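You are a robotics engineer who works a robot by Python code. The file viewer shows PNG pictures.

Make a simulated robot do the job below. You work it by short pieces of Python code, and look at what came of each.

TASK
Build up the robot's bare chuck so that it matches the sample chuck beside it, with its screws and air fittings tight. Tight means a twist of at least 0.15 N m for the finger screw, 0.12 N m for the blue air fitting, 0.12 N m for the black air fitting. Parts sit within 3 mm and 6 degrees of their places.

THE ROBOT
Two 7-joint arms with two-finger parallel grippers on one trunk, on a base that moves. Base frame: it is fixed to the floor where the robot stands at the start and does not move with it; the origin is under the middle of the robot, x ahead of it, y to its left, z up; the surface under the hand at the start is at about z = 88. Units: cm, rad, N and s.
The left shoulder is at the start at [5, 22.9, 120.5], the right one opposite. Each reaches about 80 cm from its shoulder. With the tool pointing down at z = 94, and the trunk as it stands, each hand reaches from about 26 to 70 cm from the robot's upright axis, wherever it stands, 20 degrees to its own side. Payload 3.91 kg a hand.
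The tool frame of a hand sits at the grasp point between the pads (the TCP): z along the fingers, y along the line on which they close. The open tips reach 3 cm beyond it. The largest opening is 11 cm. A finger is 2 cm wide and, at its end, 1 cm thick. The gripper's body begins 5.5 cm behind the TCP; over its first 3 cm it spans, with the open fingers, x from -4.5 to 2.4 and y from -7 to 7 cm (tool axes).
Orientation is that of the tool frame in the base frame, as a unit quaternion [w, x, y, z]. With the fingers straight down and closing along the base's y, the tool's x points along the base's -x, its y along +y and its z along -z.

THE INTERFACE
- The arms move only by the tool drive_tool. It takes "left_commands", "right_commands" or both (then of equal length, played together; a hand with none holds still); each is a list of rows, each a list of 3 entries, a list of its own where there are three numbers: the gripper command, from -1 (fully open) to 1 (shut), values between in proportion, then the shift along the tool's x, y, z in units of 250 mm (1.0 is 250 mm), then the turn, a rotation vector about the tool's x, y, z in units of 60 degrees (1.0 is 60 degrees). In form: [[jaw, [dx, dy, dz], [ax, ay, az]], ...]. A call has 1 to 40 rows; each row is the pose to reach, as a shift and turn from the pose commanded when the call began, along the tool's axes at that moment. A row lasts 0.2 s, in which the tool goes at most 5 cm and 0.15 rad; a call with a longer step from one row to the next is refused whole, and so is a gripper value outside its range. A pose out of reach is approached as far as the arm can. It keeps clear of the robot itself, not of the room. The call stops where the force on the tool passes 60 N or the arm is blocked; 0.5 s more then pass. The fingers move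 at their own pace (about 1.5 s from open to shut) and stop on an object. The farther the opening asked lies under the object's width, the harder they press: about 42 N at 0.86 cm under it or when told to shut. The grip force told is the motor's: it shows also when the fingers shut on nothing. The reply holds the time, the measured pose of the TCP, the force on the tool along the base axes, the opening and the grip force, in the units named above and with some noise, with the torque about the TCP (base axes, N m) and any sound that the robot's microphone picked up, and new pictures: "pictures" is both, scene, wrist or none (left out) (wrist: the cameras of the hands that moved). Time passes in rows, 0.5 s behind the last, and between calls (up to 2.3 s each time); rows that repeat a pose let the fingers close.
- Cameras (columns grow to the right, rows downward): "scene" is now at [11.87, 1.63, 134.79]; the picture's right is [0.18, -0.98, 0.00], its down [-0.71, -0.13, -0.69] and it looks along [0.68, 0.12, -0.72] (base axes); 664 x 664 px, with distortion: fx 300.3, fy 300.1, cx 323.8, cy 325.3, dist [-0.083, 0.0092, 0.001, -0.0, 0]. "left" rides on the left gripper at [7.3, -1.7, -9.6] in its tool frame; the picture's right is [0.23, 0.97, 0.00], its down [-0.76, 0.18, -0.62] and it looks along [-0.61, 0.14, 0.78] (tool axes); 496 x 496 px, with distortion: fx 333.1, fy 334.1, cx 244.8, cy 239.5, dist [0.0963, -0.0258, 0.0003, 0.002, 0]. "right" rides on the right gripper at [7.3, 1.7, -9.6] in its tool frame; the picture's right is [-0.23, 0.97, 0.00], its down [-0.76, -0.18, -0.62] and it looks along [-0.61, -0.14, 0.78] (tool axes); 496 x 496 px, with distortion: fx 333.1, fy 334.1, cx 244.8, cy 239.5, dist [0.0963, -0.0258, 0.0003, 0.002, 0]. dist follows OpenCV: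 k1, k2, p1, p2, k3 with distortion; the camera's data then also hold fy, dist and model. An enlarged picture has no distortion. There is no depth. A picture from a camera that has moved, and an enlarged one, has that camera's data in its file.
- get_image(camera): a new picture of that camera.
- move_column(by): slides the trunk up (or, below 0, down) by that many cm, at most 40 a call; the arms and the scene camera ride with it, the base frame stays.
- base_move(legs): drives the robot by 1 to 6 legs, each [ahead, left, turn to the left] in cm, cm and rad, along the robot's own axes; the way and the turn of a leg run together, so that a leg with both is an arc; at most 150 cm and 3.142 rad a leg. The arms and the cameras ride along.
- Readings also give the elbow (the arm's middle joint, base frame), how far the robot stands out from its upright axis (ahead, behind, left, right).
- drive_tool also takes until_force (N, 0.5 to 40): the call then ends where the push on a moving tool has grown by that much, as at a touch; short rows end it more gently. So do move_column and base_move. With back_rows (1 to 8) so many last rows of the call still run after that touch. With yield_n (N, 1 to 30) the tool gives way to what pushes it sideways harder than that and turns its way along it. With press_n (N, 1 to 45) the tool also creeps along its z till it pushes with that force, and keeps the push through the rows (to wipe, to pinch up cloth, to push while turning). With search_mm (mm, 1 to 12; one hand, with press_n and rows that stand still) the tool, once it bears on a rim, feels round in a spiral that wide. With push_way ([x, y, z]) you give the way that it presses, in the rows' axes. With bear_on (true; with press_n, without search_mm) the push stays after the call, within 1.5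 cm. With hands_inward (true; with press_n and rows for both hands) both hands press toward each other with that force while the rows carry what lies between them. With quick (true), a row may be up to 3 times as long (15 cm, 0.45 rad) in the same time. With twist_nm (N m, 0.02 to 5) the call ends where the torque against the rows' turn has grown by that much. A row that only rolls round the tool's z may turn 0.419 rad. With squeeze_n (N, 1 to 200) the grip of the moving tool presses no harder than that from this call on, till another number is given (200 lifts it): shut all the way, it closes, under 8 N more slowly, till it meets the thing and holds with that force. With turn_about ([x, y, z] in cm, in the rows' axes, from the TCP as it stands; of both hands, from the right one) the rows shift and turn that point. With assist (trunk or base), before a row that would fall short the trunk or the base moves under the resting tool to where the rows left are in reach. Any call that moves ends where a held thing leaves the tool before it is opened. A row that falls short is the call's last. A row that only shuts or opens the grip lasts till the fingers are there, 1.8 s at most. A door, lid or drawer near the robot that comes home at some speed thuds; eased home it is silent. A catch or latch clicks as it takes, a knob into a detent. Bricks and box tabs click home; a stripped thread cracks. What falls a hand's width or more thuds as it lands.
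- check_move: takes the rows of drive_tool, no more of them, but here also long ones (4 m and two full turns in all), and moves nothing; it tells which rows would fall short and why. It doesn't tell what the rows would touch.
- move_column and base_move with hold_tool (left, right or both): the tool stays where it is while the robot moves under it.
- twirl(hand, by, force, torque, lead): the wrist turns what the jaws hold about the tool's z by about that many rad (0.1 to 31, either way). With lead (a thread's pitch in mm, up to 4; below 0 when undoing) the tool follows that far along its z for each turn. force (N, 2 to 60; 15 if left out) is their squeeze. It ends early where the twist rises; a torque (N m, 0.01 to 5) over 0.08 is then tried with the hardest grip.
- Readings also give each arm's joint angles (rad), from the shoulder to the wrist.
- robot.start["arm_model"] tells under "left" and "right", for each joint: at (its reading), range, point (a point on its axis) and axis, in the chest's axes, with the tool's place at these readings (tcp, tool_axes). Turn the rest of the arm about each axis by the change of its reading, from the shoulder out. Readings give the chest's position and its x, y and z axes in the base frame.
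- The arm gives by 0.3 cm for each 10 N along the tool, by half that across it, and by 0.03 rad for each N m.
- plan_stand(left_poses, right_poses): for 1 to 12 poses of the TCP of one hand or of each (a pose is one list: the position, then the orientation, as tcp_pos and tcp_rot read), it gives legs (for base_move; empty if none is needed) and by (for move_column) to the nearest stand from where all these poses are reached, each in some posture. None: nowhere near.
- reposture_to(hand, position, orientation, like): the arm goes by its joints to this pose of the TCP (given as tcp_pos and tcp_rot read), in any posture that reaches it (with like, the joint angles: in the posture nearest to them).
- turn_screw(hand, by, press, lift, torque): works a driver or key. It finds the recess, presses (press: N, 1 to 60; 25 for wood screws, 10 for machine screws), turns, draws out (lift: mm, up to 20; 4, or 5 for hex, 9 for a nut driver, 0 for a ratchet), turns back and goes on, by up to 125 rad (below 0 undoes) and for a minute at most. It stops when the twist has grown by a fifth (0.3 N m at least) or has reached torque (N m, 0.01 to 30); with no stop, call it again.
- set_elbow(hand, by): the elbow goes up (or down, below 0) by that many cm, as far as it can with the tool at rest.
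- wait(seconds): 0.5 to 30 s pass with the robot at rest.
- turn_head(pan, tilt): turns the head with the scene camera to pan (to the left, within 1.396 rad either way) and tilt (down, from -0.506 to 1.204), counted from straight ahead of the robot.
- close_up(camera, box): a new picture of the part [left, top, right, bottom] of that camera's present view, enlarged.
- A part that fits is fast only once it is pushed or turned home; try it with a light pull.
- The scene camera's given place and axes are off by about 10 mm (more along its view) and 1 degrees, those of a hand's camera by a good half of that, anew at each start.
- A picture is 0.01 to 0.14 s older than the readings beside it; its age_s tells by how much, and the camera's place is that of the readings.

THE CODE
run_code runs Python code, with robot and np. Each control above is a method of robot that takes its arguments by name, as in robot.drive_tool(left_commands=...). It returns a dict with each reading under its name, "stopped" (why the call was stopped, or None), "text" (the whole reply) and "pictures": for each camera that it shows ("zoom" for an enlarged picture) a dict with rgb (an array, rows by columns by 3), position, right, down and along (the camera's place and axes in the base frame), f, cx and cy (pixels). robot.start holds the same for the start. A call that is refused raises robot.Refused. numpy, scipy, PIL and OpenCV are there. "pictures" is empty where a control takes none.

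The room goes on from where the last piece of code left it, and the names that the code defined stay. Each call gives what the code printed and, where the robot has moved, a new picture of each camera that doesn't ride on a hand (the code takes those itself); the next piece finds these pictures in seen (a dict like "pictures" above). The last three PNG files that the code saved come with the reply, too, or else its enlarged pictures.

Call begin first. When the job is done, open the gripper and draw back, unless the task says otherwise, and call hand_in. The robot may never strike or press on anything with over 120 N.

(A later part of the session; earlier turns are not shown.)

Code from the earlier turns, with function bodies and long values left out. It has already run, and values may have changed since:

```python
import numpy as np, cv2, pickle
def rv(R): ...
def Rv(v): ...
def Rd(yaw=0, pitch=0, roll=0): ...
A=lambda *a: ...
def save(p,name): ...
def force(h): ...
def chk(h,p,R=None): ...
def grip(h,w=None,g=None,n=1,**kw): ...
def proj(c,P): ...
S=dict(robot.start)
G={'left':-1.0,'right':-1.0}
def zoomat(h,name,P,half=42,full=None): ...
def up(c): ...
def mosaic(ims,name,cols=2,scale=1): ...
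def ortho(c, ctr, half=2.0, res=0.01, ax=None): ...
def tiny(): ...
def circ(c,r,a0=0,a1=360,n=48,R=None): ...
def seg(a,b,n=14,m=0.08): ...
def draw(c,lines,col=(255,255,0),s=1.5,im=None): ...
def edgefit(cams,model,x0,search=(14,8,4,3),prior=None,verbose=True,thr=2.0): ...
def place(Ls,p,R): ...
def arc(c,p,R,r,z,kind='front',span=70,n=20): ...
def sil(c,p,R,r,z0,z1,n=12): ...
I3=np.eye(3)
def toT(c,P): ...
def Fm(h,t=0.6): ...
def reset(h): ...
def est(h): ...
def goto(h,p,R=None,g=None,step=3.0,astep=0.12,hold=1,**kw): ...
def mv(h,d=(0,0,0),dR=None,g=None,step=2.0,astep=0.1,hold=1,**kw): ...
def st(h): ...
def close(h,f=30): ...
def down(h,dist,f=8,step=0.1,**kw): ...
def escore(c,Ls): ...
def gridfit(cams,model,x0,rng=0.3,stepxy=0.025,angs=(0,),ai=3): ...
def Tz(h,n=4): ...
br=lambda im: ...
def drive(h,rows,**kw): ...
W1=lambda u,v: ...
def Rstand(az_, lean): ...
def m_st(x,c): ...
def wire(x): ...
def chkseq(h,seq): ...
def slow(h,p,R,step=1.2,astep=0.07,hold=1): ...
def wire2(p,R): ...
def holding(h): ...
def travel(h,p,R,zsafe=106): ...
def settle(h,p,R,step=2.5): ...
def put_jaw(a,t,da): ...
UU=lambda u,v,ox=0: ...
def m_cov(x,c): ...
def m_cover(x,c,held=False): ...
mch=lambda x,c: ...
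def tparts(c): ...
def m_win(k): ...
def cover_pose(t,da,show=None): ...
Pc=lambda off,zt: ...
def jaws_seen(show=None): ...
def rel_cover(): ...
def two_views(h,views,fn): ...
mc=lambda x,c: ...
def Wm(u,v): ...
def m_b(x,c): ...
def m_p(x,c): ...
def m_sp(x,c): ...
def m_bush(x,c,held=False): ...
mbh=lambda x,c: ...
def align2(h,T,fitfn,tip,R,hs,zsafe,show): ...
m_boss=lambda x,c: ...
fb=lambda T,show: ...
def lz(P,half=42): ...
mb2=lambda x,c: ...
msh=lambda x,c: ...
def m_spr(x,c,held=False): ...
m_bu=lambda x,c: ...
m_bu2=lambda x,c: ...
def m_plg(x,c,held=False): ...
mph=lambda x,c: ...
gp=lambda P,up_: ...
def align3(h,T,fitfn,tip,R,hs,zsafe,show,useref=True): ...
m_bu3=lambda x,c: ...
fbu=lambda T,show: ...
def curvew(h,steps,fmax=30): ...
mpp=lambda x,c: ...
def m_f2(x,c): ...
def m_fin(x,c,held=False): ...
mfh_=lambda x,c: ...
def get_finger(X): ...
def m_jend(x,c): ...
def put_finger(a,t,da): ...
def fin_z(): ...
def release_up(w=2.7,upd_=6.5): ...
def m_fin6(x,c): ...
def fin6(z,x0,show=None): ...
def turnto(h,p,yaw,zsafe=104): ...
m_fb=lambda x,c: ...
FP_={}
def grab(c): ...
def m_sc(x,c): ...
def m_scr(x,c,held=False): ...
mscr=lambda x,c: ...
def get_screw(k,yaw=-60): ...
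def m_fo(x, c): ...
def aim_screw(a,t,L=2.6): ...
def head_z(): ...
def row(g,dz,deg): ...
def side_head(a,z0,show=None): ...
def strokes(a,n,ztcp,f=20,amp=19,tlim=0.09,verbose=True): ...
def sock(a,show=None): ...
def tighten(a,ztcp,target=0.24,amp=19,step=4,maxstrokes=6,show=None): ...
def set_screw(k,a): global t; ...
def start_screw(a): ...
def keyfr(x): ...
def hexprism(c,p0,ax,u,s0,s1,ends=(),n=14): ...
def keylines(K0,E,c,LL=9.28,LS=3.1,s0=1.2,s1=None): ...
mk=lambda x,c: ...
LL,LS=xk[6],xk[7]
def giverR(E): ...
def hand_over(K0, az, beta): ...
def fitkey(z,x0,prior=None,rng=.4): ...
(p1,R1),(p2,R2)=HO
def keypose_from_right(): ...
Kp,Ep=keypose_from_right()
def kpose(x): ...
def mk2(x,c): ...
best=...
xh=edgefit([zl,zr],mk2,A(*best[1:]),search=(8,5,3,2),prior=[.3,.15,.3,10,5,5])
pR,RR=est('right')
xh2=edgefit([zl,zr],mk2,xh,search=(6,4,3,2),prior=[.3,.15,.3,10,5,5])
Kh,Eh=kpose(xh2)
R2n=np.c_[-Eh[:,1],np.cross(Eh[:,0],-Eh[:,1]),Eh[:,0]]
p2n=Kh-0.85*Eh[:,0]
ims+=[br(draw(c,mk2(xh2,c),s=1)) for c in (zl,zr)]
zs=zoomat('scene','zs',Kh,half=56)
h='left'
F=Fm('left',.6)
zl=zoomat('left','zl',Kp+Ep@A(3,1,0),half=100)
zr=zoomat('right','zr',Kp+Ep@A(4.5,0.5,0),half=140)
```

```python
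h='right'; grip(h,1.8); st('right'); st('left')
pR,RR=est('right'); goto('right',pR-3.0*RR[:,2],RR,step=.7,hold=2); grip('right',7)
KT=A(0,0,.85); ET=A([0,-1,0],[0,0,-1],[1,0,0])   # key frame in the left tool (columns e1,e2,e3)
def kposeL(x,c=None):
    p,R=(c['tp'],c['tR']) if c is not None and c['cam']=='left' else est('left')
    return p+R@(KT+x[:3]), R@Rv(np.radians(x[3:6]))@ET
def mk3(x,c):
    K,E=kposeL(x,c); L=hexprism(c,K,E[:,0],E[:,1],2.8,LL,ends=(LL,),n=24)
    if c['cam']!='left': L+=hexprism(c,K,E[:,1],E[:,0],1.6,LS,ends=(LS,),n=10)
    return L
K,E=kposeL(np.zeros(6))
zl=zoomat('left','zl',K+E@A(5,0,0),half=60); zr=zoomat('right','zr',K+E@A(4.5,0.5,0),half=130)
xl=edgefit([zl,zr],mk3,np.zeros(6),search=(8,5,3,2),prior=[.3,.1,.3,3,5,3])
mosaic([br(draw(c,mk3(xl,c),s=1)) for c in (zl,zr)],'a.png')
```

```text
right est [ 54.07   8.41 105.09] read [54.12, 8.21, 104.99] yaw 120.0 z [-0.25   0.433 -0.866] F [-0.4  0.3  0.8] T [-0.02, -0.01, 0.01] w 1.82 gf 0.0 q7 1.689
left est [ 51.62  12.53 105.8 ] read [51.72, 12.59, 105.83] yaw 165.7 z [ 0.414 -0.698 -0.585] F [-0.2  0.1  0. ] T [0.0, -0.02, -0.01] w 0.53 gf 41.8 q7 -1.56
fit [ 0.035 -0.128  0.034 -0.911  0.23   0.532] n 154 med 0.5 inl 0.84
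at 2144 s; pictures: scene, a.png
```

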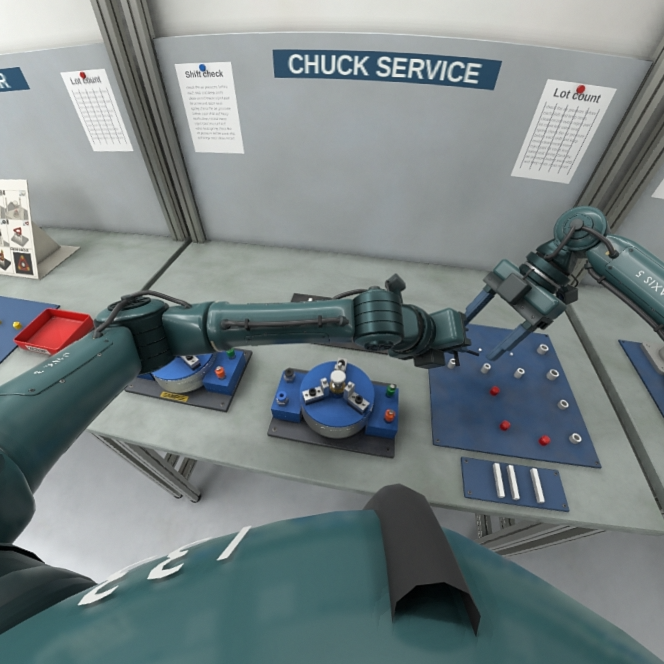

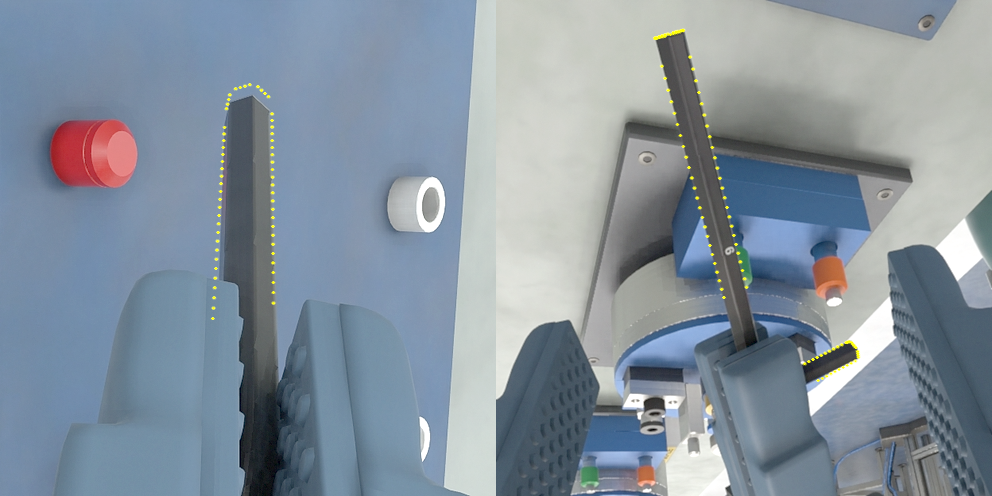

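```python
h='right'; pR,RR=est('right'); goto('right',pR-5*RR[:,2]+A(1,-3,0),RR,step=2,hold=1); grip('right',11)
h='left'; pL,RL=est('left')
seqL=[(pL-5*RL[:,2]+A(0,0,2),RL),(A(47,28,114),Rd(-170)),(A(46,32,114),Rd(-80)),(A(44,34.4,114),Rd(0))]
t=chkseq('left',seqL); print(t); assert 'every row' in t
for p,R in seqL: slow(h,p,R,step=1.2,astep=.08)
st('left')
VR=(A(47,14,105),Rd(-270,45))
for cand in [VR,(A(52,15,105),Rd(-255,45)),(A(42,14,105),Rd(-282,45))]: print(chk('right',*cand))
print(S['left_joint angles'],S['right_joint angles'])
```

```text
every row is in reach
left est [ 44.07  34.51 113.99] read [44.12, 34.49, 114.12] yaw -0.0 z [ 0.     0.004 -1.   ] F [-0.3 -0.3 -0.5] T [0.01, 0.02, 0.01] w 0.53 gf 41.8 q7 1.4
every row is in reach
every row is in reach
every row is in reach
[1.536, 0.552, -1.382, 1.955, 1.607, -1.742, 1.4] [1.34, 0.731, -1.155, 1.185, -1.295, 1.778, 1.553]
at 2159 s; pictures: scene
```

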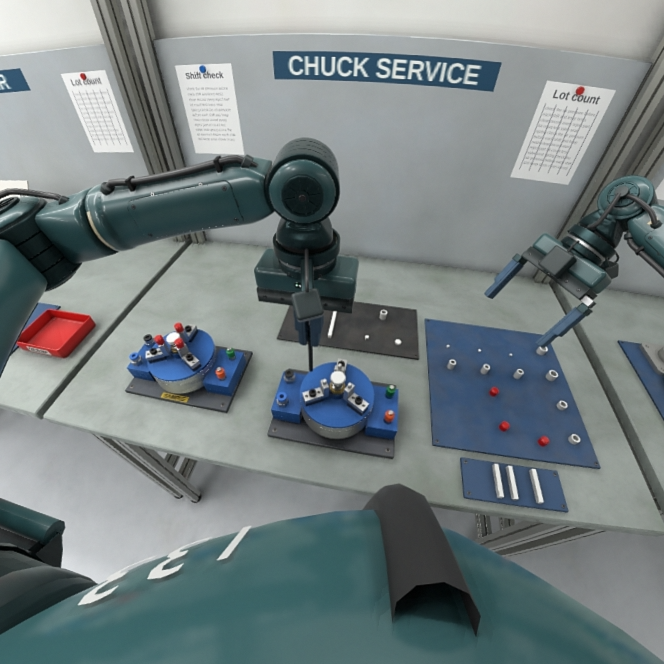

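```python
h='right'; VR=(A(41.5,14,105.5),Rd(-284,45)); print(chk('right',*VR))
r=goto('right',A(47,6,108),Rd(-270,40),step=2.5); r=goto('right',*VR,step=2,hold=2); st('right')
h='left'; settle(h,A(43.8,34.47,110.2),Rd(0)); st(h)
def rz(P,half=42): return zoomat('right','zr',P,half=half)
K,E=kposeL(np.zeros(6)); tipw=K+LL*E[:,0]
zr=rz(tipw+A(0,0,2),half=75); zl=zoomat('left','zl',A(43.8,34.47,98.5),half=42)
mosaic([up(br(draw(zr,mk3(np.zeros(6),zr),s=1))) if False else br(draw(zr,mk3(np.zeros(6),zr),s=1))[::-1,::-1], br(draw(zl,mk3(np.zeros(6),zl)+mscr(A(43.82,34.47,98.0),zl),s=1))],'a.png')
```

```text
every row is in reach
right est [ 41.51  13.96 105.5 ] read [41.58, 13.71, 105.37] yaw 76.1 z [ 0.171  0.686 -0.707] F [-0.5  1.2 -0.3] T [0.02, 0.01, -0.01] w 10.95 gf 0.0 q7 2.765
left est [ 43.8   34.47 110.2 ] read [43.88, 34.51, 110.39] yaw -0.0 z [-0.  0. -1.] F [0.3 0.  0.3] T [-0.03, -0.01, -0.02] w 0.53 gf 42.0 q7 1.401
Traceback (most recent call last):
  File "code171", line 7, in <module>
    mosaic([up(br(draw(zr,mk3(np.zeros(6),zr),s=1))) if False else br(draw(zr,mk3(np.zeros(6),zr),s=1))[::-1,::-1], br(draw(zl,mk3(np.zeros(6),zl)+mscr(A(43.82,34.47,98.0),zl),s=1))],'a.png')
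                                                                                                                                                   ~~~~^^^^^^^^^^^^^^^^^^^^^^^^
  File "code137", line 7, in <lambda>
    mscr=lambda x,c:m_scr(x,c,True)
                    ~~~~~^^^^^^^^^^
  File "code137", line 4, in m_scr
    L=[arc(c,p,I3,.645,-.03,'back',45 if held else 80),arc(c,p,I3,.36,0,'full'),arc(c,p,I3,.65,-.78,'front',45 if held else 70),arc(c,p,I3,.62,0,'front',45 if held else 70)]
       ~~~^^^^^^^^^^^^^^^^^^^^^^^^^^^^^^^^^^^^^^^^^^^^
TypeError: 'int' object is not callable
at 2164 s; pictures: scene, 4327_zoom.png, 4329_zoom.png
```

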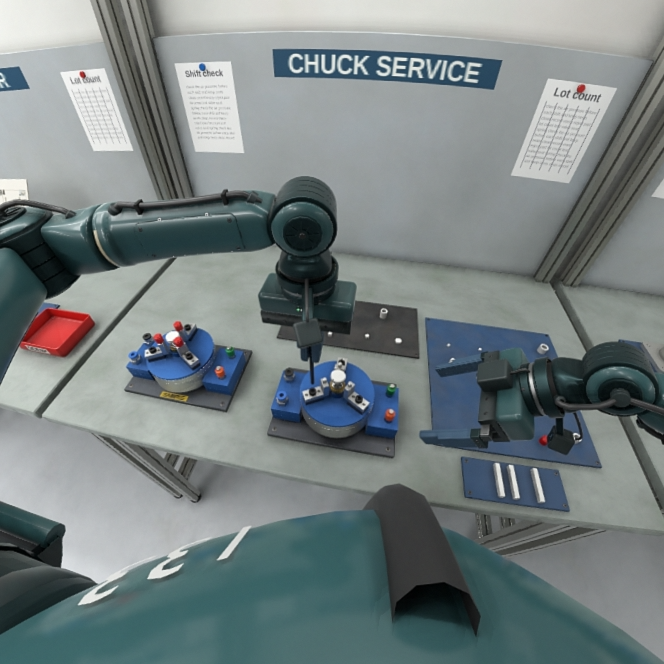

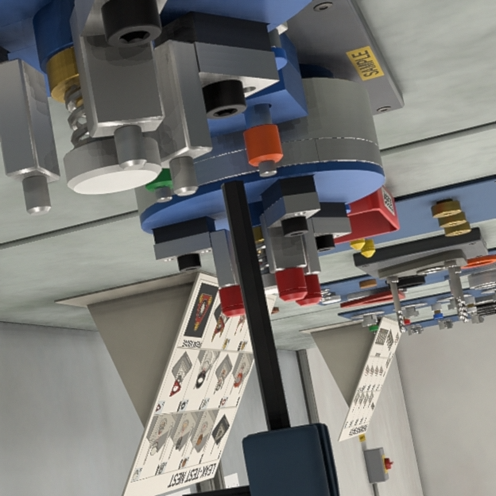

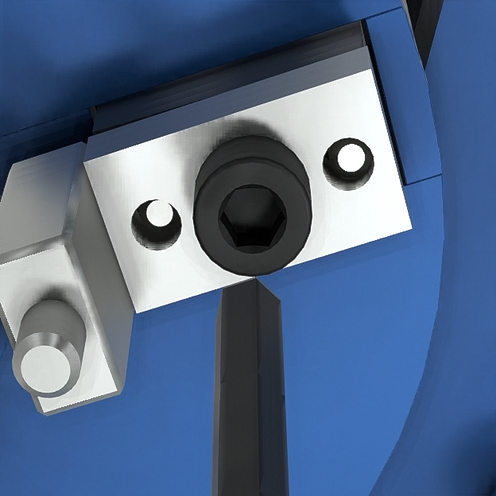

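```python
print(type(arc),type(m_scr),type(I3),type(sil),type(circ),type(seg),type(place))
import types
mine={'KP','c1','z1','c2','z2','c3','z3','za','zb','zc','zd','RH','mk','xk','K0r','Er','LL','LS','Rg','SG','DG','pg','az','be','p1','R1','p2','R2','HK','HO','t','cl','cr','Kp','Ep','zl','zr','x0','best','xh','Kh','Eh','pR','RR','K','E','KT','ET','xl','pL','RL','VR','rz','PG','F','x2','x3','x4','K4','E4','ims','zk','yw','nm','fn','cand','p','R','r','x','z'}
import dis
def gl(code):
    s={i.argval for i in dis.get_instructions(code) if i.opname=='LOAD_GLOBAL'}
    for k in code.co_consts:
        if isinstance(k,types.CodeType): s|=gl(k)
    return s
for k,v in list(globals().items()):
    if isinstance(v,types.FunctionType) and v.__globals__ is globals():
        u=gl(v.__code__)&mine
        if u: print(k,v.__code__.co_filename,u)
try: mscr(A(43.82,34.47,98.0),zl); print('ok')
except Exception as e: print(e)
tiny()
```

```text
<class 'function'> <class 'function'> <class 'numpy.ndarray'> <class 'function'> <class 'function'> <class 'function'> <class 'function'>
L code45 {'z'}
arc <string> {'az'}
sil <string> {'az'}
m_s code37 {'az'}
m_fit code37 {'az'}
hexang code64 {'az'}
m_st code81 {'z1'}
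Pc code97 {'t'}
jaws_seen code97 {'t'}
rel_cover code99 {'t'}
gp code115 {'R'}
head_z code139 {'t'}
set_screw code145 {'t'}
hexprism code157 {'RH'}
hand_over code158 {'SG', 'DG'}
fitkey code161 {'mk'}
kpose code165 {'Ep', 'Kp'}
mk2 code165 {'LL', 'LS'}
kposeL code169 {'ET', 'KT'}
mk3 code169 {'LL', 'LS'}
'int' object is not callable
at 2164 s; pictures: t.png
```

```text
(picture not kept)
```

```python
for f_ in (arc,sil):
    print(f_.__name__,' '.join('%s:%s'%(i.opname.replace('LOAD_','L').replace('BINARY_','B'),i.argrepr) for i in dis.get_instructions(f_) if i.opname not in('RESUME','CACHE','PUSH_NULL')))
```

```text
arc LGLOBAL:az + NULL LFAST_LFAST:c, p LFAST:R CALL: UNPACK_SEQUENCE: STORE_FAST_STORE_FAST:a, _ LFAST_LFAST:p, R LCONST:None LCONST:None BUILD_SLICE: LCONST:2 BUILD_TUPLE: BSUBSCR: LFAST:z BOP:* BOP:+ STORE_FAST:q LFAST:kind LCONST:'full' COMPARE_OP:bool(==) POP_JUMP_IF_FALSE:to L1 LGLOBAL:circ + NULL LFAST_LFAST:q, r LFAST_LFAST:a, a LCONST:360 BOP:+ LCONST:36 LFAST:R CALL: RETURN_VALUE: LFAST:kind LCONST:'back' COMPARE_OP:bool(==) POP_JUMP_IF_FALSE:to L2 LFAST:a LCONST:180 BOP:+= STORE_FAST:a LGLOBAL:circ + NULL LFAST_LFAST:q, r LFAST_LFAST:a, span BOP:- LFAST_LFAST:a, span BOP:+ LFAST_LFAST:n, R CALL: RETURN_VALUE:
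sil LGLOBAL:az + NULL LFAST_LFAST:c, p LFAST:R CALL: UNPACK_SEQUENCE: STORE_FAST_STORE_FAST:a, d LGLOBAL:np LATTR:degrees + NULL|self LGLOBAL:np LATTR:arccos + NULL|self LGLOBAL:min + NULL LCONST:0.99 LFAST:r LGLOBAL:max + NULL LFAST:d LCONST:1e-06 CALL: BOP:/ CALL: CALL: CALL: STORE_FAST:b BUILD_LIST: STORE_FAST:out LCONST:(1, -1) GET_ITER: FOR_ITER:to L2 STORE_FAST:s LFAST:R LGLOBAL:A + NULL LFAST:r LGLOBAL:np LATTR:cos + NULL|self LGLOBAL:np LATTR:radians + NULL|self LFAST_LFAST:a, s LFAST:b BOP:* BOP:+ CALL: CALL: BOP:* LFAST:r LGLOBAL:np LATTR:sin + NULL|self LGLOBAL:np LATTR:radians + NULL|self LFAST_LFAST:a, s LFAST:b BOP:* BOP:+ CALL: CALL: BOP:* LCONST:0 CALL: BOP:@ STORE_FAST_LFAST:e, out LATTR:append + NULL|self LGLOBAL:seg + NULL LFAST_LFAST:p, e BOP:+ LFAST:R LCONST:None LCONST:None BUILD_SLICE: LCONST:2 BUILD_TUPLE: BSUBSCR: LFAST:z0 BOP:* BOP:+ LFAST_LFAST:p, e BOP:+ LFAST:R LCONST:None LCONST:None BUILD_SLICE: LCONST:2 BUILD_TUPLE: BSUBSCR: LFAST:z1 BOP:* BOP:+ LFAST:n CALL: CALL: POP_TOP: JUMP_BACKWARD:to L1 END_FOR: POP_TOP: LFAST:out RETURN_VALUE:
at 2164 s; pictures: none, as the robot has not moved
```

```python
def az(c,p,R):
    v=R.T@(np.array(c['position'])-p); return np.degrees(np.arctan2(v[1],v[0])),np.hypot(v[0],v[1])
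def mhead(x,c):
    p=A(*x[:3]); V=[p+0.352*A(np.cos(np.radians(x[3]+60*k)),np.sin(np.radians(x[3]+60*k)),0) for k in range(7)]
    return mscr(x[:3],c)+[seg(V[k]-A(0,0,.03),V[k+1]-A(0,0,.03),n=6,m=.25) for k in range(6)]
zl=zoomat('left','zl',A(43.8,34.47,98.3),half=42)
xs_=gridfit([zl],mscr,A(43.82,34.47,98.0)); print(xs_)
xs_=edgefit([zl],mscr,A(*xs_[:3]) if not isinstance(xs_,tuple) else xs_[0],search=(4,3,2),prior=[1,1,.003])
im=ortho(zl,xs_[:3],.8,.004); im=np.clip((im/255.)**0.45*400,0,255).astype(np.uint8)
zr=rz(A(43.8,34.47,99.5),half=42)
mosaic([im,br(draw(zl,mk3(np.zeros(6),zl)+mscr(xs_,zl),s=1)),br(draw(zr,mk3(np.zeros(6),zr)+mscr(xs_,zr),s=1))[::-1,::-1]],'a.png',cols=3)
```

```text
(array([43.695, 34.47 , 98.   ]), np.float64(0.8223809306496787))
fit [43.688 34.479 98.   ] n 99 med 0.69 inl 0.78
at 2164 s; pictures: a.png
```

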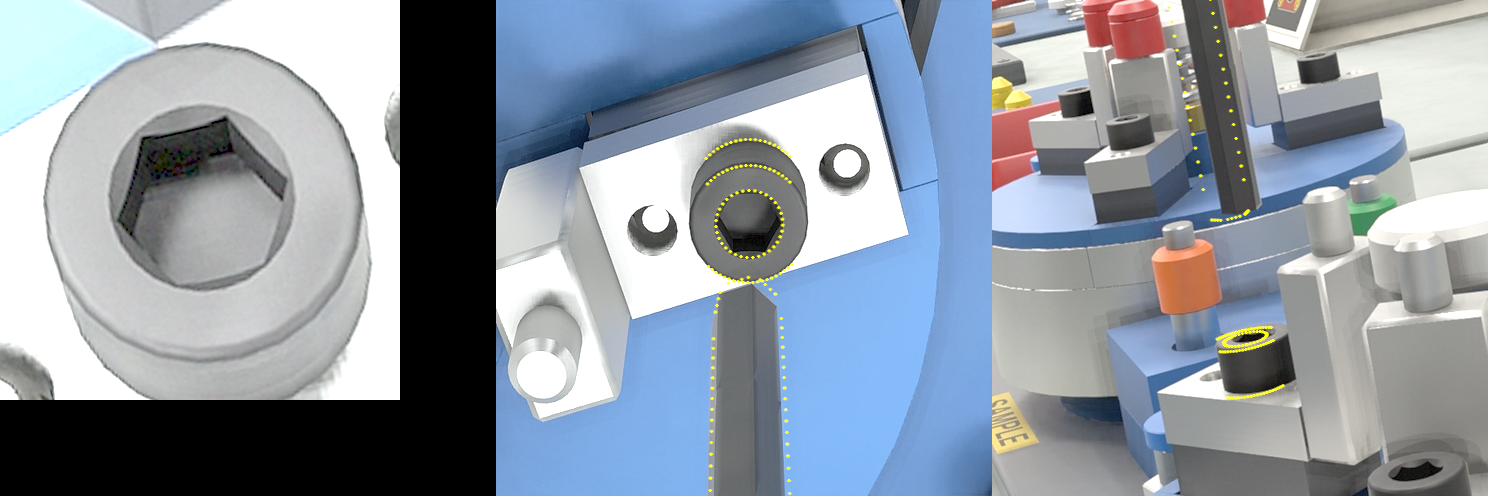

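```python
def kposeL(x,c=None):
    p,R=(c['Lp'],c['LR']) if c is not None else est('left')
    return p+R@(KT+x[:3]), R@Rv(np.radians(x[3:6]))@ET
def tagL(c):
    c['Lp'],c['LR']=est('left'); return c
def mk4(x,c):
    K,E=kposeL(x,c)
    if c['cam']!='left': K=K+x[6:9]
    return hexprism(c,K,E[:,0],E[:,1],3.0 if c['cam']!='left' else 4.5,LL,ends=(LL,),n=24)
h='left'; cams=[]
for yw in (-170,-80,-10,43.5):
    slow(h,A(43.7,34.48,111),Rd(yw),astep=.13); settle(h,A(43.7,34.48,111),Rd(yw))
    cams.append(tagL(rz(A(43.8,34.47,104),half=50)))
    if yw in (-170,43.5): cams.append(tagL(zoomat('left','zl',A(43.7,34.48,101.5),half=42)))
x0=A(-.05,0,0,0,-.3,0,.1,0,0)
xl=edgefit(cams,mk4,x0,search=(10,6,4,3),prior=[.3,.1,.1,2,3,.5,.3,.3,.3])
K,E=kposeL(xl); p,R=est('left'); TIP=R.T@(K+LL*E[:,0]-p); print('tip in tool',TIP.round(3),'axis',(R.T@E[:,0]).round(4))
mosaic([br(draw(c,mk4(xl,c),s=1)) for c in cams],'a.png',cols=3,scale=.8)
```

```text
fit [-0.165 -0.003  0.203 -0.047 -0.023 -0.498  0.364  1.692 -0.142] n 369 med 0.35 inl 0.85
tip in tool [-0.169  0.005 10.292] axis [-0.0004  0.0008  1.    ]
at 2180 s; pictures: scene, a.png
```

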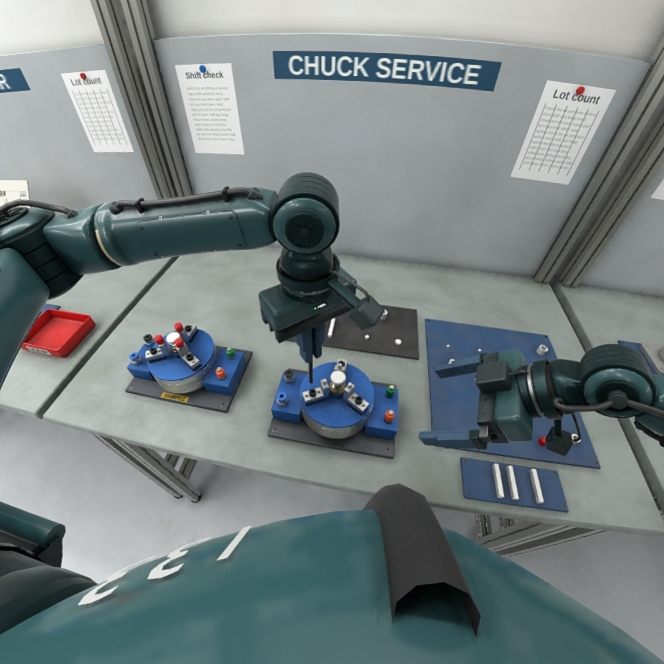

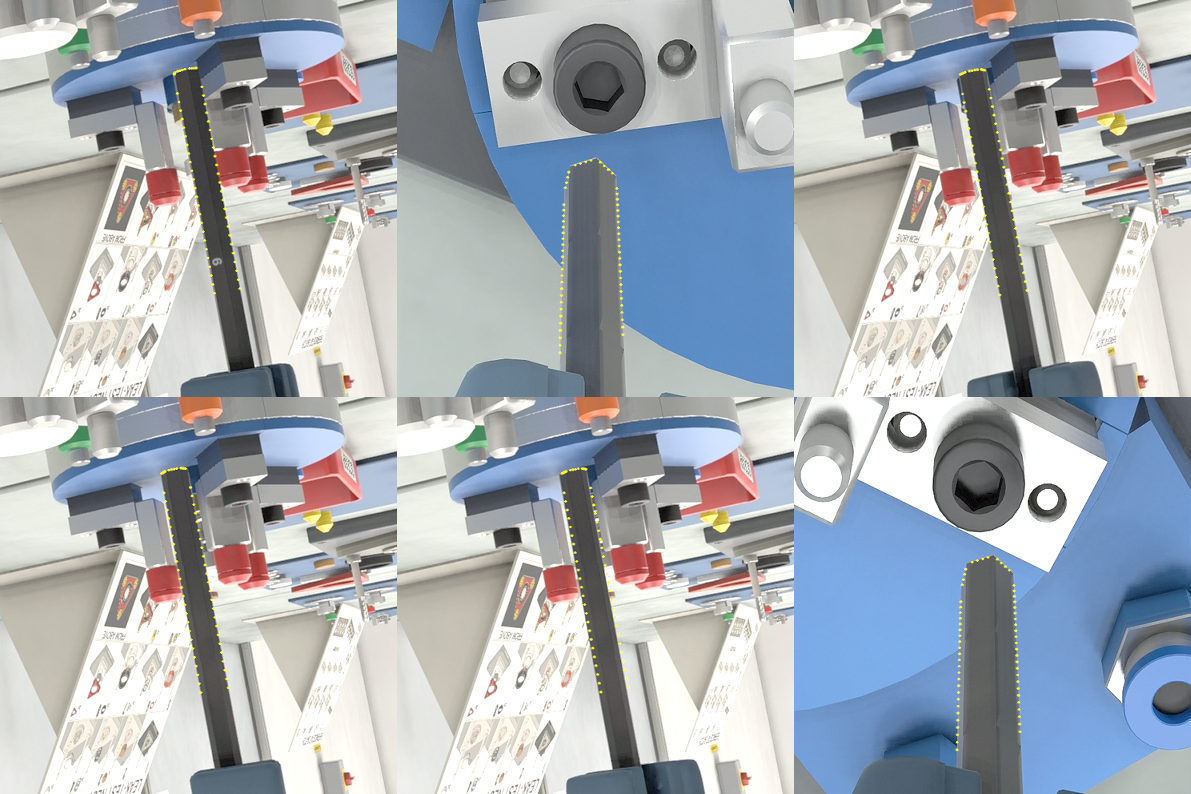

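```python
xl=A(-.12,0,.05,0,0,0,0,0,0)
def tipw_(x=None,c=None):
    K,E=kposeL(xl if x is None else x,c); return K+LL*E[:,0]
def mtip(x,c,up=2.2):
    K,E=kposeL(xl,c); return hexprism(c,A(*x[:3]),-E[:,0],E[:,1],0,up,ends=(0,),n=14) if False else hexprism(c,A(*x[:3])-E[:,0]*up,E[:,0],E[:,1],0,up,ends=(up,),n=14)
mside=lambda x,c:[arc(c,A(*x[:3]),I3,.645,-.03,'back',75),arc(c,A(*x[:3]),I3,.36,0,'front',80),arc(c,A(*x[:3]),I3,.65,-.8,'front',60)]+sil(c,A(*x[:3]),I3,.65,-.75,-.05,8)
def sidefit(c,m,P,rng=.4):
    u=np.cross(P-c['position'],A(0,0,1)); u/=np.linalg.norm(u)
    mm=lambda x,c_: m(P+x[0]*u+A(0,0,x[1]),c_)
    b=max([(escore(c,mm((dx,dz),c)),dx,dz) for dx in np.arange(-rng,rng+.01,.025) for dz in np.arange(-rng,rng+.01,.025)])
    x=edgefit([c],mm,A(b[1],b[2]),search=(3,2),verbose=False); return P+x[0]*u+A(0,0,x[1]),u
def topfit(c,m,P,rng=.3):
    x=gridfit([c],m,P,rng=rng)[0]; return edgefit([c],m,x,search=(3,2),prior=[1,1,.003],verbose=False)
mtop=lambda x,c:[arc(c,A(*x[:3]),I3,.645,-.03,'back',80),arc(c,A(*x[:3]),I3,.65,-.78,'front',70),arc(c,A(*x[:3]),I3,.62,0,'front',70),arc(c,A(*x[:3]),I3,.36,0,'front',80)]+sil(c,A(*x[:3]),I3,.65,-.75,-.05,8)
def aim(a,show=None):
    P=A(FP_[a][0],FP_[a][1],98.0); T=tipw_()
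    zr=tagL(rz(P+A(0,0,.7))); zl=tagL(zoomat('left','zl',P,half=42))
    Hr,u=sidefit(zr,mside,P); Tr,_=sidefit(zr,mtip,T); dz=Tr[2]-Hr[2]
    Tl=topfit(zl,mtip,T,rng=.15); Hl=topfit(zl,mtop,A(P[0],P[1],Tl[2]-dz),rng=.4)
    d=Hl-Tl; print('side: head z %.2f gap %.2f lateral %.3f | top: offset'%(Hr[2],dz,(Hr-Tr)@u),d.round(3),'-> lateral %.3f'%(d@u),'tip shift',(Tl-T).round(3))
    if show is not None: show+= [br(draw(zl,mtip(Tl,zl)+mtop(Hl,zl),s=.8)),br(draw(zr,mtip(Tr,zr)+mside(Hr,zr),s=.8))[::-1,::-1]]
    return d
def tipto(P,R):
    p,R0=est('left'); t=R0.T@(tipw_()-p); settle('left',P-R@t,R)
tipto(A(43.72,34.48,98.8),Rd(43.5)); ims=[]; d=aim(120,ims); mosaic(ims,'a.png')
```

```text
side: head z 98.03 gap 0.86 lateral 0.050 | top: offset [ 0.057 -0.072 -0.856] -> lateral 0.071 tip shift [-0.011 -0.033 -0.   ]
at 2181 s; pictures: scene, a.png
```

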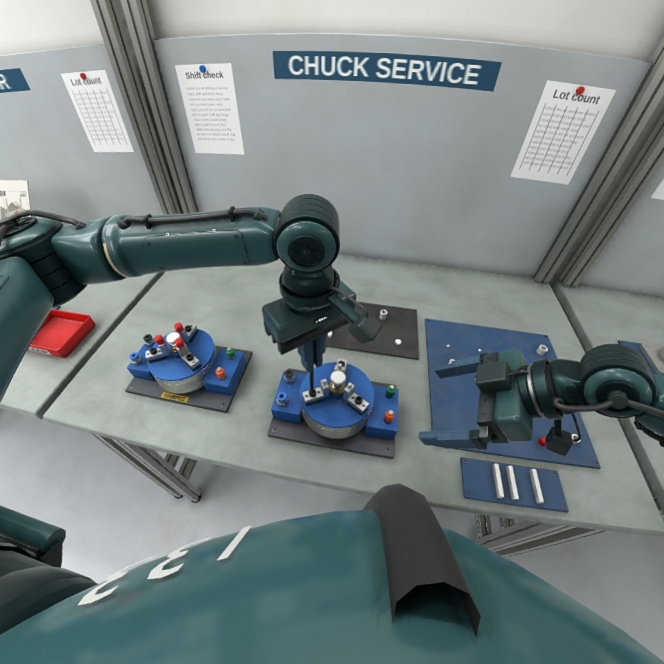

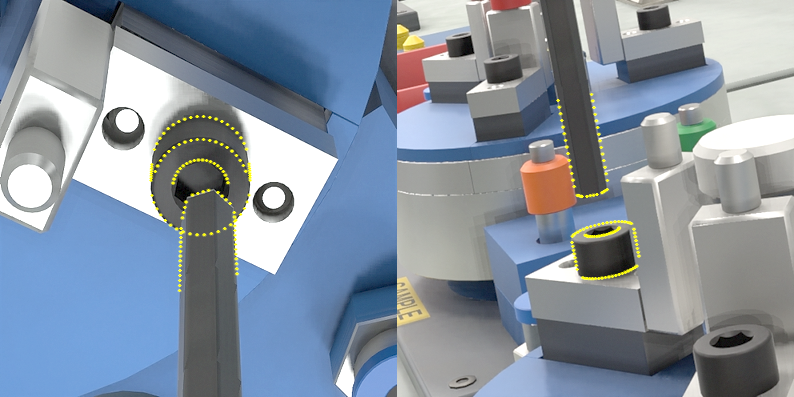

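```python
h='left'
mv(h,(d[0],d[1],-.55),step=.3,hold=2); ims=[]; d=aim(120,ims)
if np.hypot(*d[:2])>.035:
    mv(h,(d[0]*.8,d[1]*.8,0),hold=2); d=aim(120)
z0=tipw_()[2]+d[2]
down(h,-d[2]+.55,f=3,step=.06); print('depth',z0-tipw_()[2])
zr=rz(A(43.8,34.47,98.5)); zl=zoomat('left','zl',A(43.8,34.47,98),half=42); ims+=[br(zl['rgb']),br(zr['rgb'])[::-1,::-1]]
mosaic([cv2.resize(np.ascontiguousarray(i),(450,450)) for i in ims],'a.png')
```

```text
side: head z 98.03 gap 0.36 lateral 0.078 | top: offset [ 0.036 -0.091 -0.358] -> lateral 0.055 tip shift [ 0.004 -0.012 -0.   ]
side: head z 98.03 gap 0.34 lateral -0.069 | top: offset [-0.071 -0.006 -0.342] -> lateral -0.068 tip shift [ 0.002 -0.013 -0.   ]
  >> stopped in row 15 (left hand): the force on the tool changed by as much as was asked; the commanded pose now lies on the row's line, as far along as the tool got
down: went 0.44 z 107.98 xy [43.71 34.27] F [0.2 0.3 0. ] T [0.01, -0.03, -0.01] w 0.53
depth 0.3608763030803601
at 2187 s; pictures: scene, a.png
```

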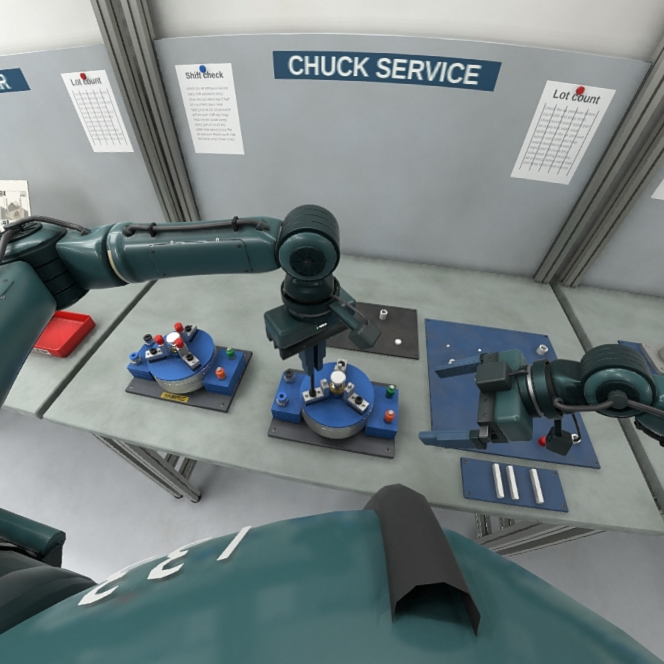

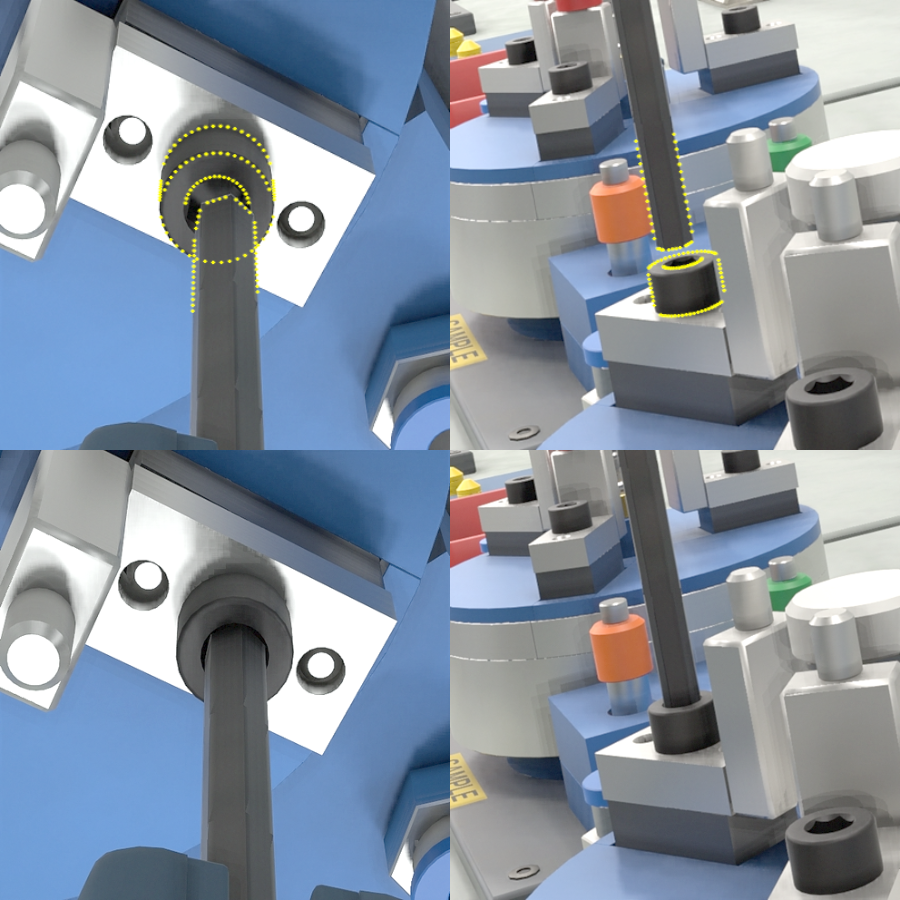

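```python
def depth_side(a,show=None):
    # depth of the tip under the head's top, from the '6' mark/finger end is awkward: use the left camera's ray and the arm reading instead
    P=A(FP_[a][0],FP_[a][1],98.0); zl=tagL(zoomat('left','zl',P,half=42)); T=tipw_(c=zl)
    mm=lambda x,c: mtop(T+x[0]*zl['LR'][:,1]+A(0,0,x[1]),c)[:2]+mtop(T+x[0]*zl['LR'][:,1]+A(0,0,x[1]),c)[4:]
    b=max([(escore(zl,mm((dy,dz),zl)),dy,dz) for dy in np.arange(-.1,.11,.02) for dz in np.arange(-.3,.7,.025)])
    x=edgefit([zl],mm,A(b[1],b[2]),search=(3,2),verbose=False)
    if show is not None: show.append(br(draw(zl,mm(x,zl),s=.8)))
    return x
ims=[]; print(depth_side(120,ims))
curvew(h,[-.05]*8,fmax=6); st(h); print(depth_side(120,ims)); mosaic(ims,'a.png')
```

```text
[-0.01199108  0.17234459]
107.61:0.8 107.61:2.4 107.61:2.5 107.61:4.7 107.61:4.8 107.61:4.1 107.61:6.9
left est [ 43.58  34.32 107.34] read [43.79, 34.14, 107.79] yaw 43.6 z [-0.001  0.007 -1.   ] F [0.2 1.2 6.9] T [0.04, 0.02, 0.01] w 0.53 gf 42.1 q7 2.168
[ 0.03594351 -0.21220438]
at 2194 s; pictures: scene, a.png
```

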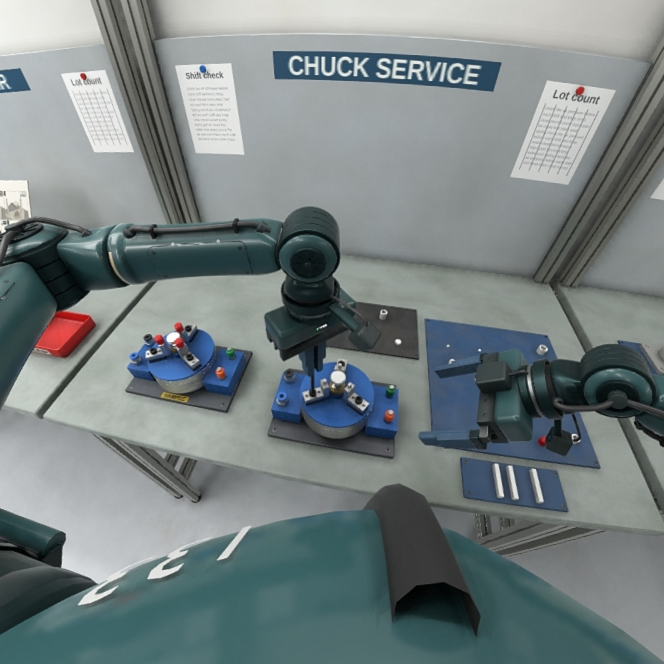

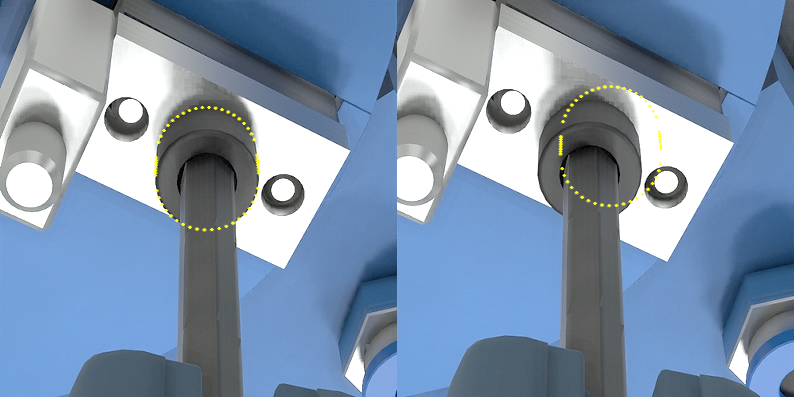

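```python
def vortho(c,P,w=1.5,z0=97,z1=108,res=.02):
    u=np.cross(P-c['position'],A(0,0,1)); u/=np.linalg.norm(u)
    X,Z=np.meshgrid(np.arange(-w,w,res),np.arange(z1,z0,-res)); Q=A(P[0],P[1],0)+X[...,None]*u+Z[...,None]*A(0,0,1)
    uv=proj(c,Q.reshape(-1,3)).reshape(*X.shape,2).astype(np.float32)
    return cv2.remap(c['rgb'],uv[...,0],uv[...,1],cv2.INTER_LINEAR)
P=A(43.82,34.47,98)
cn=rz(A(43.8,34.47,102),half=62)
ia=vortho(cams[4],P,z1=109); ib=vortho(cn,P,z1=109)
im=np.hstack([br(ia),br(ib)]).copy()
for zz in range(97,109): cv2.line(im,(0,int((109-zz)/.02)),(12,int((109-zz)/.02)),(255,0,0),1); cv2.putText(im,str(zz),(14,int((109-zz)/.02)),0,.35,(255,0,0))
save(cv2.resize(im,None,fx=1.6,fy=1.6),'a.png')
```

```text
at 2194 s; pictures: a.png
```

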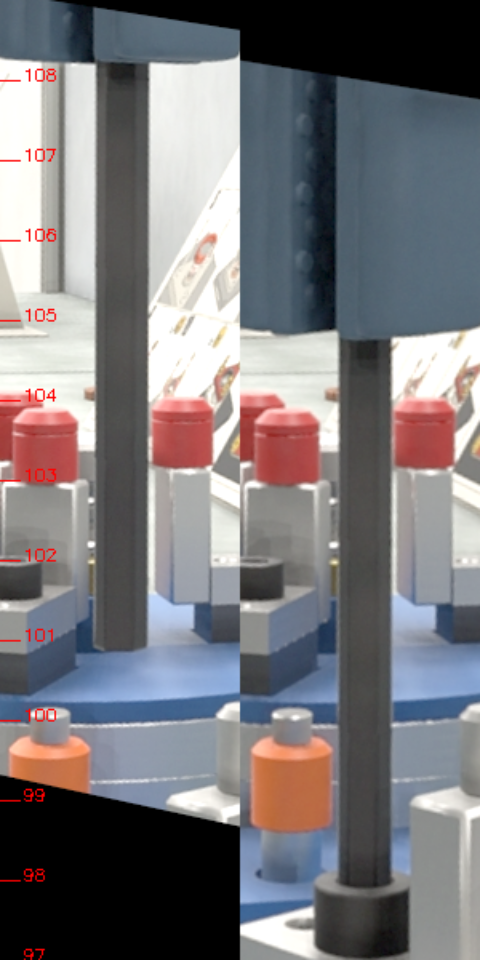

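```python
def keyturn(deg,n=2,dz=0):
    t=A(xl[0],xl[1],0); rows=[]
    for k in list(range(1,n+1))+[n]:
        a_=np.radians(deg*k/n); s=t-Rv(A(0,0,a_))@t+A(0,0,dz*k/n)
        rows.append([G['left'],(s/25).tolist(),[0,0,a_/(np.pi/3)]])
    r=drive('left',rows,nofuse=True); assert not r['stopped']; return r
def tighten(target=0.24,maxdeg=200,step=8):
    tot=0; out=[]; t=0; T0=Tz('left',4)[2]
    try:
        while tot<maxdeg:
            s=step if t<.12 else 4
            keyturn(s,dz=.125*s/360); tot+=s; t=Tz('left',3)[2]
            if t>target-.04: t=(t+2*Tz('left',6)[2])/3
            F=force('left'); out.append('%d:%.3f(%.0f,%.0f,%.0f|%.2f)'%(tot,t,*F,S['left_grip_width']))
            if t>target or np.hypot(*F[:2])>5 or S['left_grip_width']>.62: break
    finally: print('T0 %.3f'%T0,' '.join(out))
    return tot,t
print(tighten(.22,60))
ims=[br(zoomat('left','zl',A(43.8,34.47,98),half=42)['rgb']),br(rz(A(43.8,34.47,98.5))['rgb'])[::-1,::-1]]; mosaic(ims,'a.png'); st(h)
```

```text
T0 -0.008 8:0.130(-1,0,6|0.53) 12:0.167(-1,1,6|0.53) 16:0.177(-2,1,6|0.53) 20:0.158(-1,0,7|0.54) 24:0.141(-2,0,7|0.54) 28:0.167(-0,-1,6|0.54) 32:0.186(-1,-0,6|0.54) 36:0.178(0,1,6|0.54) 40:0.198(1,0,7|0.54) 44:0.222(-0,-2,7|0.54)
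(44, np.float64(0.2222222222222222))
left est [ 43.55  34.41 107.32] read [43.7, 34.34, 107.77] yaw -0.4 z [-0.001  0.007 -1.   ] F [-0.1 -1.9  6.6] T [-0.18, 0.01, 0.19] w 0.54 gf 42.2 q7 1.396
at 2240 s; pictures: scene, a.png
```

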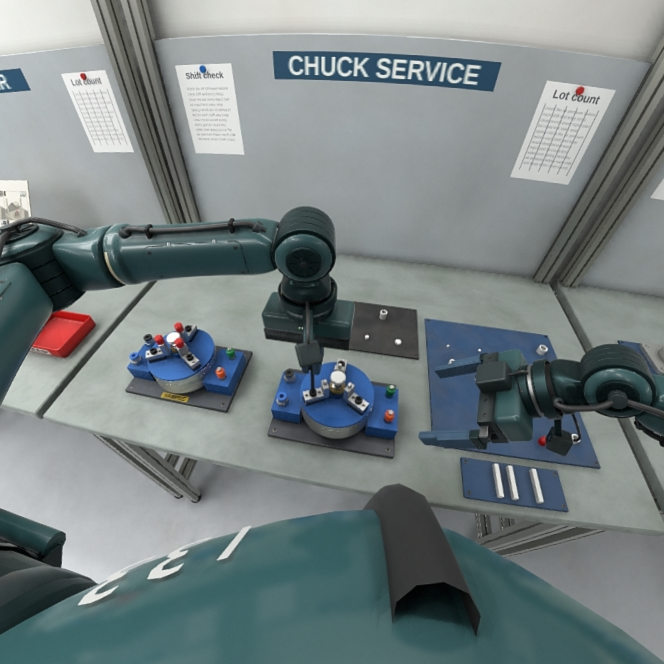

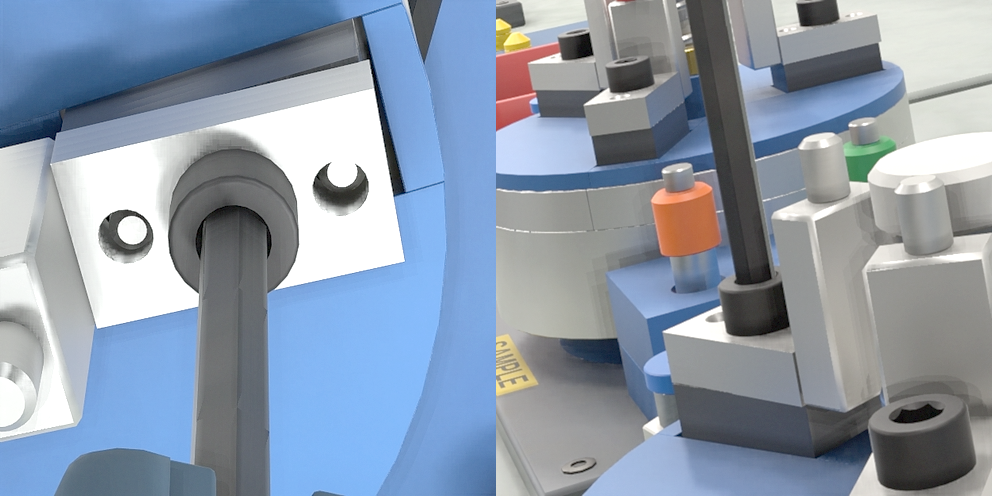

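```python
print(tighten(.28,48))
def keyout():
    for i in range(4):
        t=Tz('left',3)[2]
        if t<.04: break
        keyturn(-2,n=1)
    print('eased',i*2,'deg, twist %.3f'%t)
    mv('left',(0,0,.35),step=.1,hold=1); print(force('left'))
    r=mv('left',(0,0,.8),step=.15,hold=1,until_force=12); print(force('left'),r['stopped']); reset('left'); st('left')
keyout()
ims=[]; d=aim(120,ims); mosaic(ims,'a.png')
```

```text
T0 0.208 8:0.256(-1,0,6|0.54) 12:0.297(-1,1,6|0.50)
(12, np.float64(0.29666666666666663))
eased 6 deg, twist 0.023
  (pose estimate reset [ 0.23 -0.06 -0.12] [-0.014 -0.001 -0.011] )
[ 0.  -0.7 -0.6]
[ 0.1  0.2 -0.7] None
left est [ 43.73  34.39 108.31] read [43.73, 34.33, 108.6] yaw -6.4 z [ 0.001 -0.001 -1.   ] F [ 0.1  0.2 -0.7] T [-0.02, -0.03, 0.01] w 0.51 gf 42.0 q7 1.295
side: head z 97.98 gap 0.43 lateral -0.204 | top: offset [ 0.051  0.019 -0.431] -> lateral 0.045 tip shift [-0.103  0.038 -0.   ]
at 2263 s; pictures: scene, a.png
```

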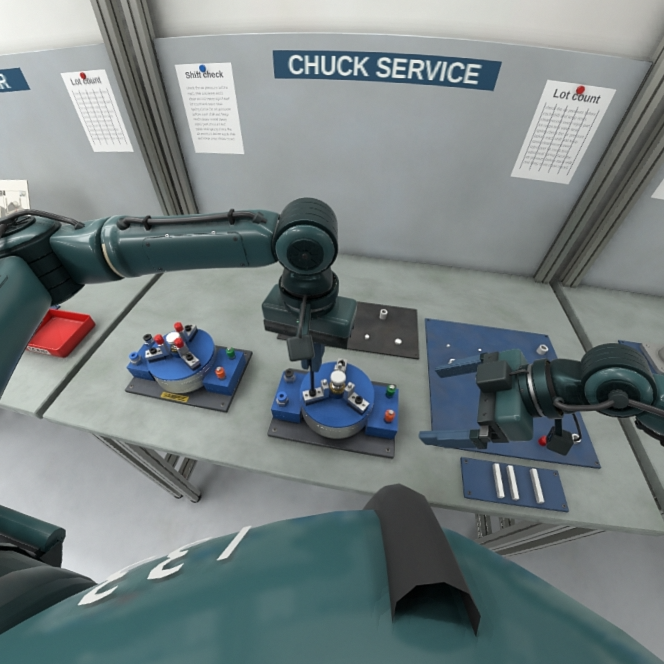

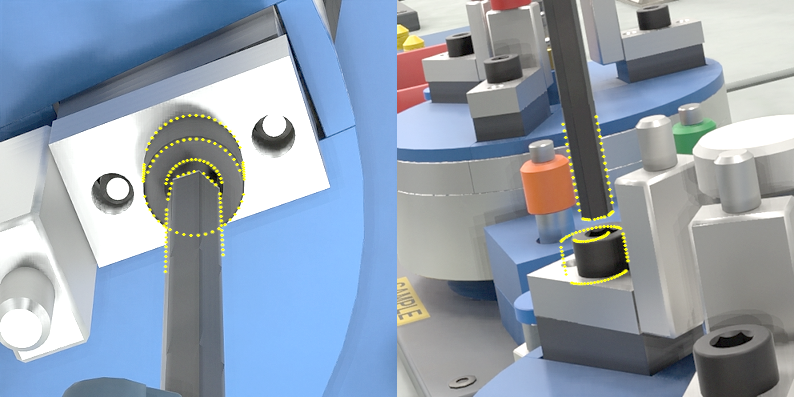

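```python
def sockview(a):
    zl=tagL(zoomat('left','zl',A(FP_[a][0],FP_[a][1],98.3),half=42)); x=topfit(zl,lambda x,c:mscr(x,c),A(FP_[a][0],FP_[a][1],98.0))
    im=ortho(zl,x[:3],.7,.004); g=im.mean(2); im=np.clip((im/np.percentile(g[100:250,100:250],95))**0.6*220,0,255).astype(np.uint8)
    return x,im
ims=[]; HL={}
for a in (120,0,240):
    p,R=est('left'); mv('left',(0,0,102-tipw_()[2]),step=.8,hold=0)
    tipto(A(FP_[a][0],FP_[a][1],102),Rd(20)); x,im=sockview(a); HL[a]=x; print(a,x.round(3)); ims.append(im)
mosaic(ims,'a.png',cols=3); st('left')
```

```text
120 [43.723 34.38  98.   ]
0 [50.801 30.359 98.   ]
240 [43.838 26.37  98.   ]
left est [ 43.68  26.23 112.16] read [43.71, 26.16, 112.21] yaw 19.9 z [ 0.  0. -1.] F [-0.7  1.1  0. ] T [0.0, 0.01, -0.03] w 0.51 gf 42.4 q7 1.859
at 2272 s; pictures: scene, a.png
```

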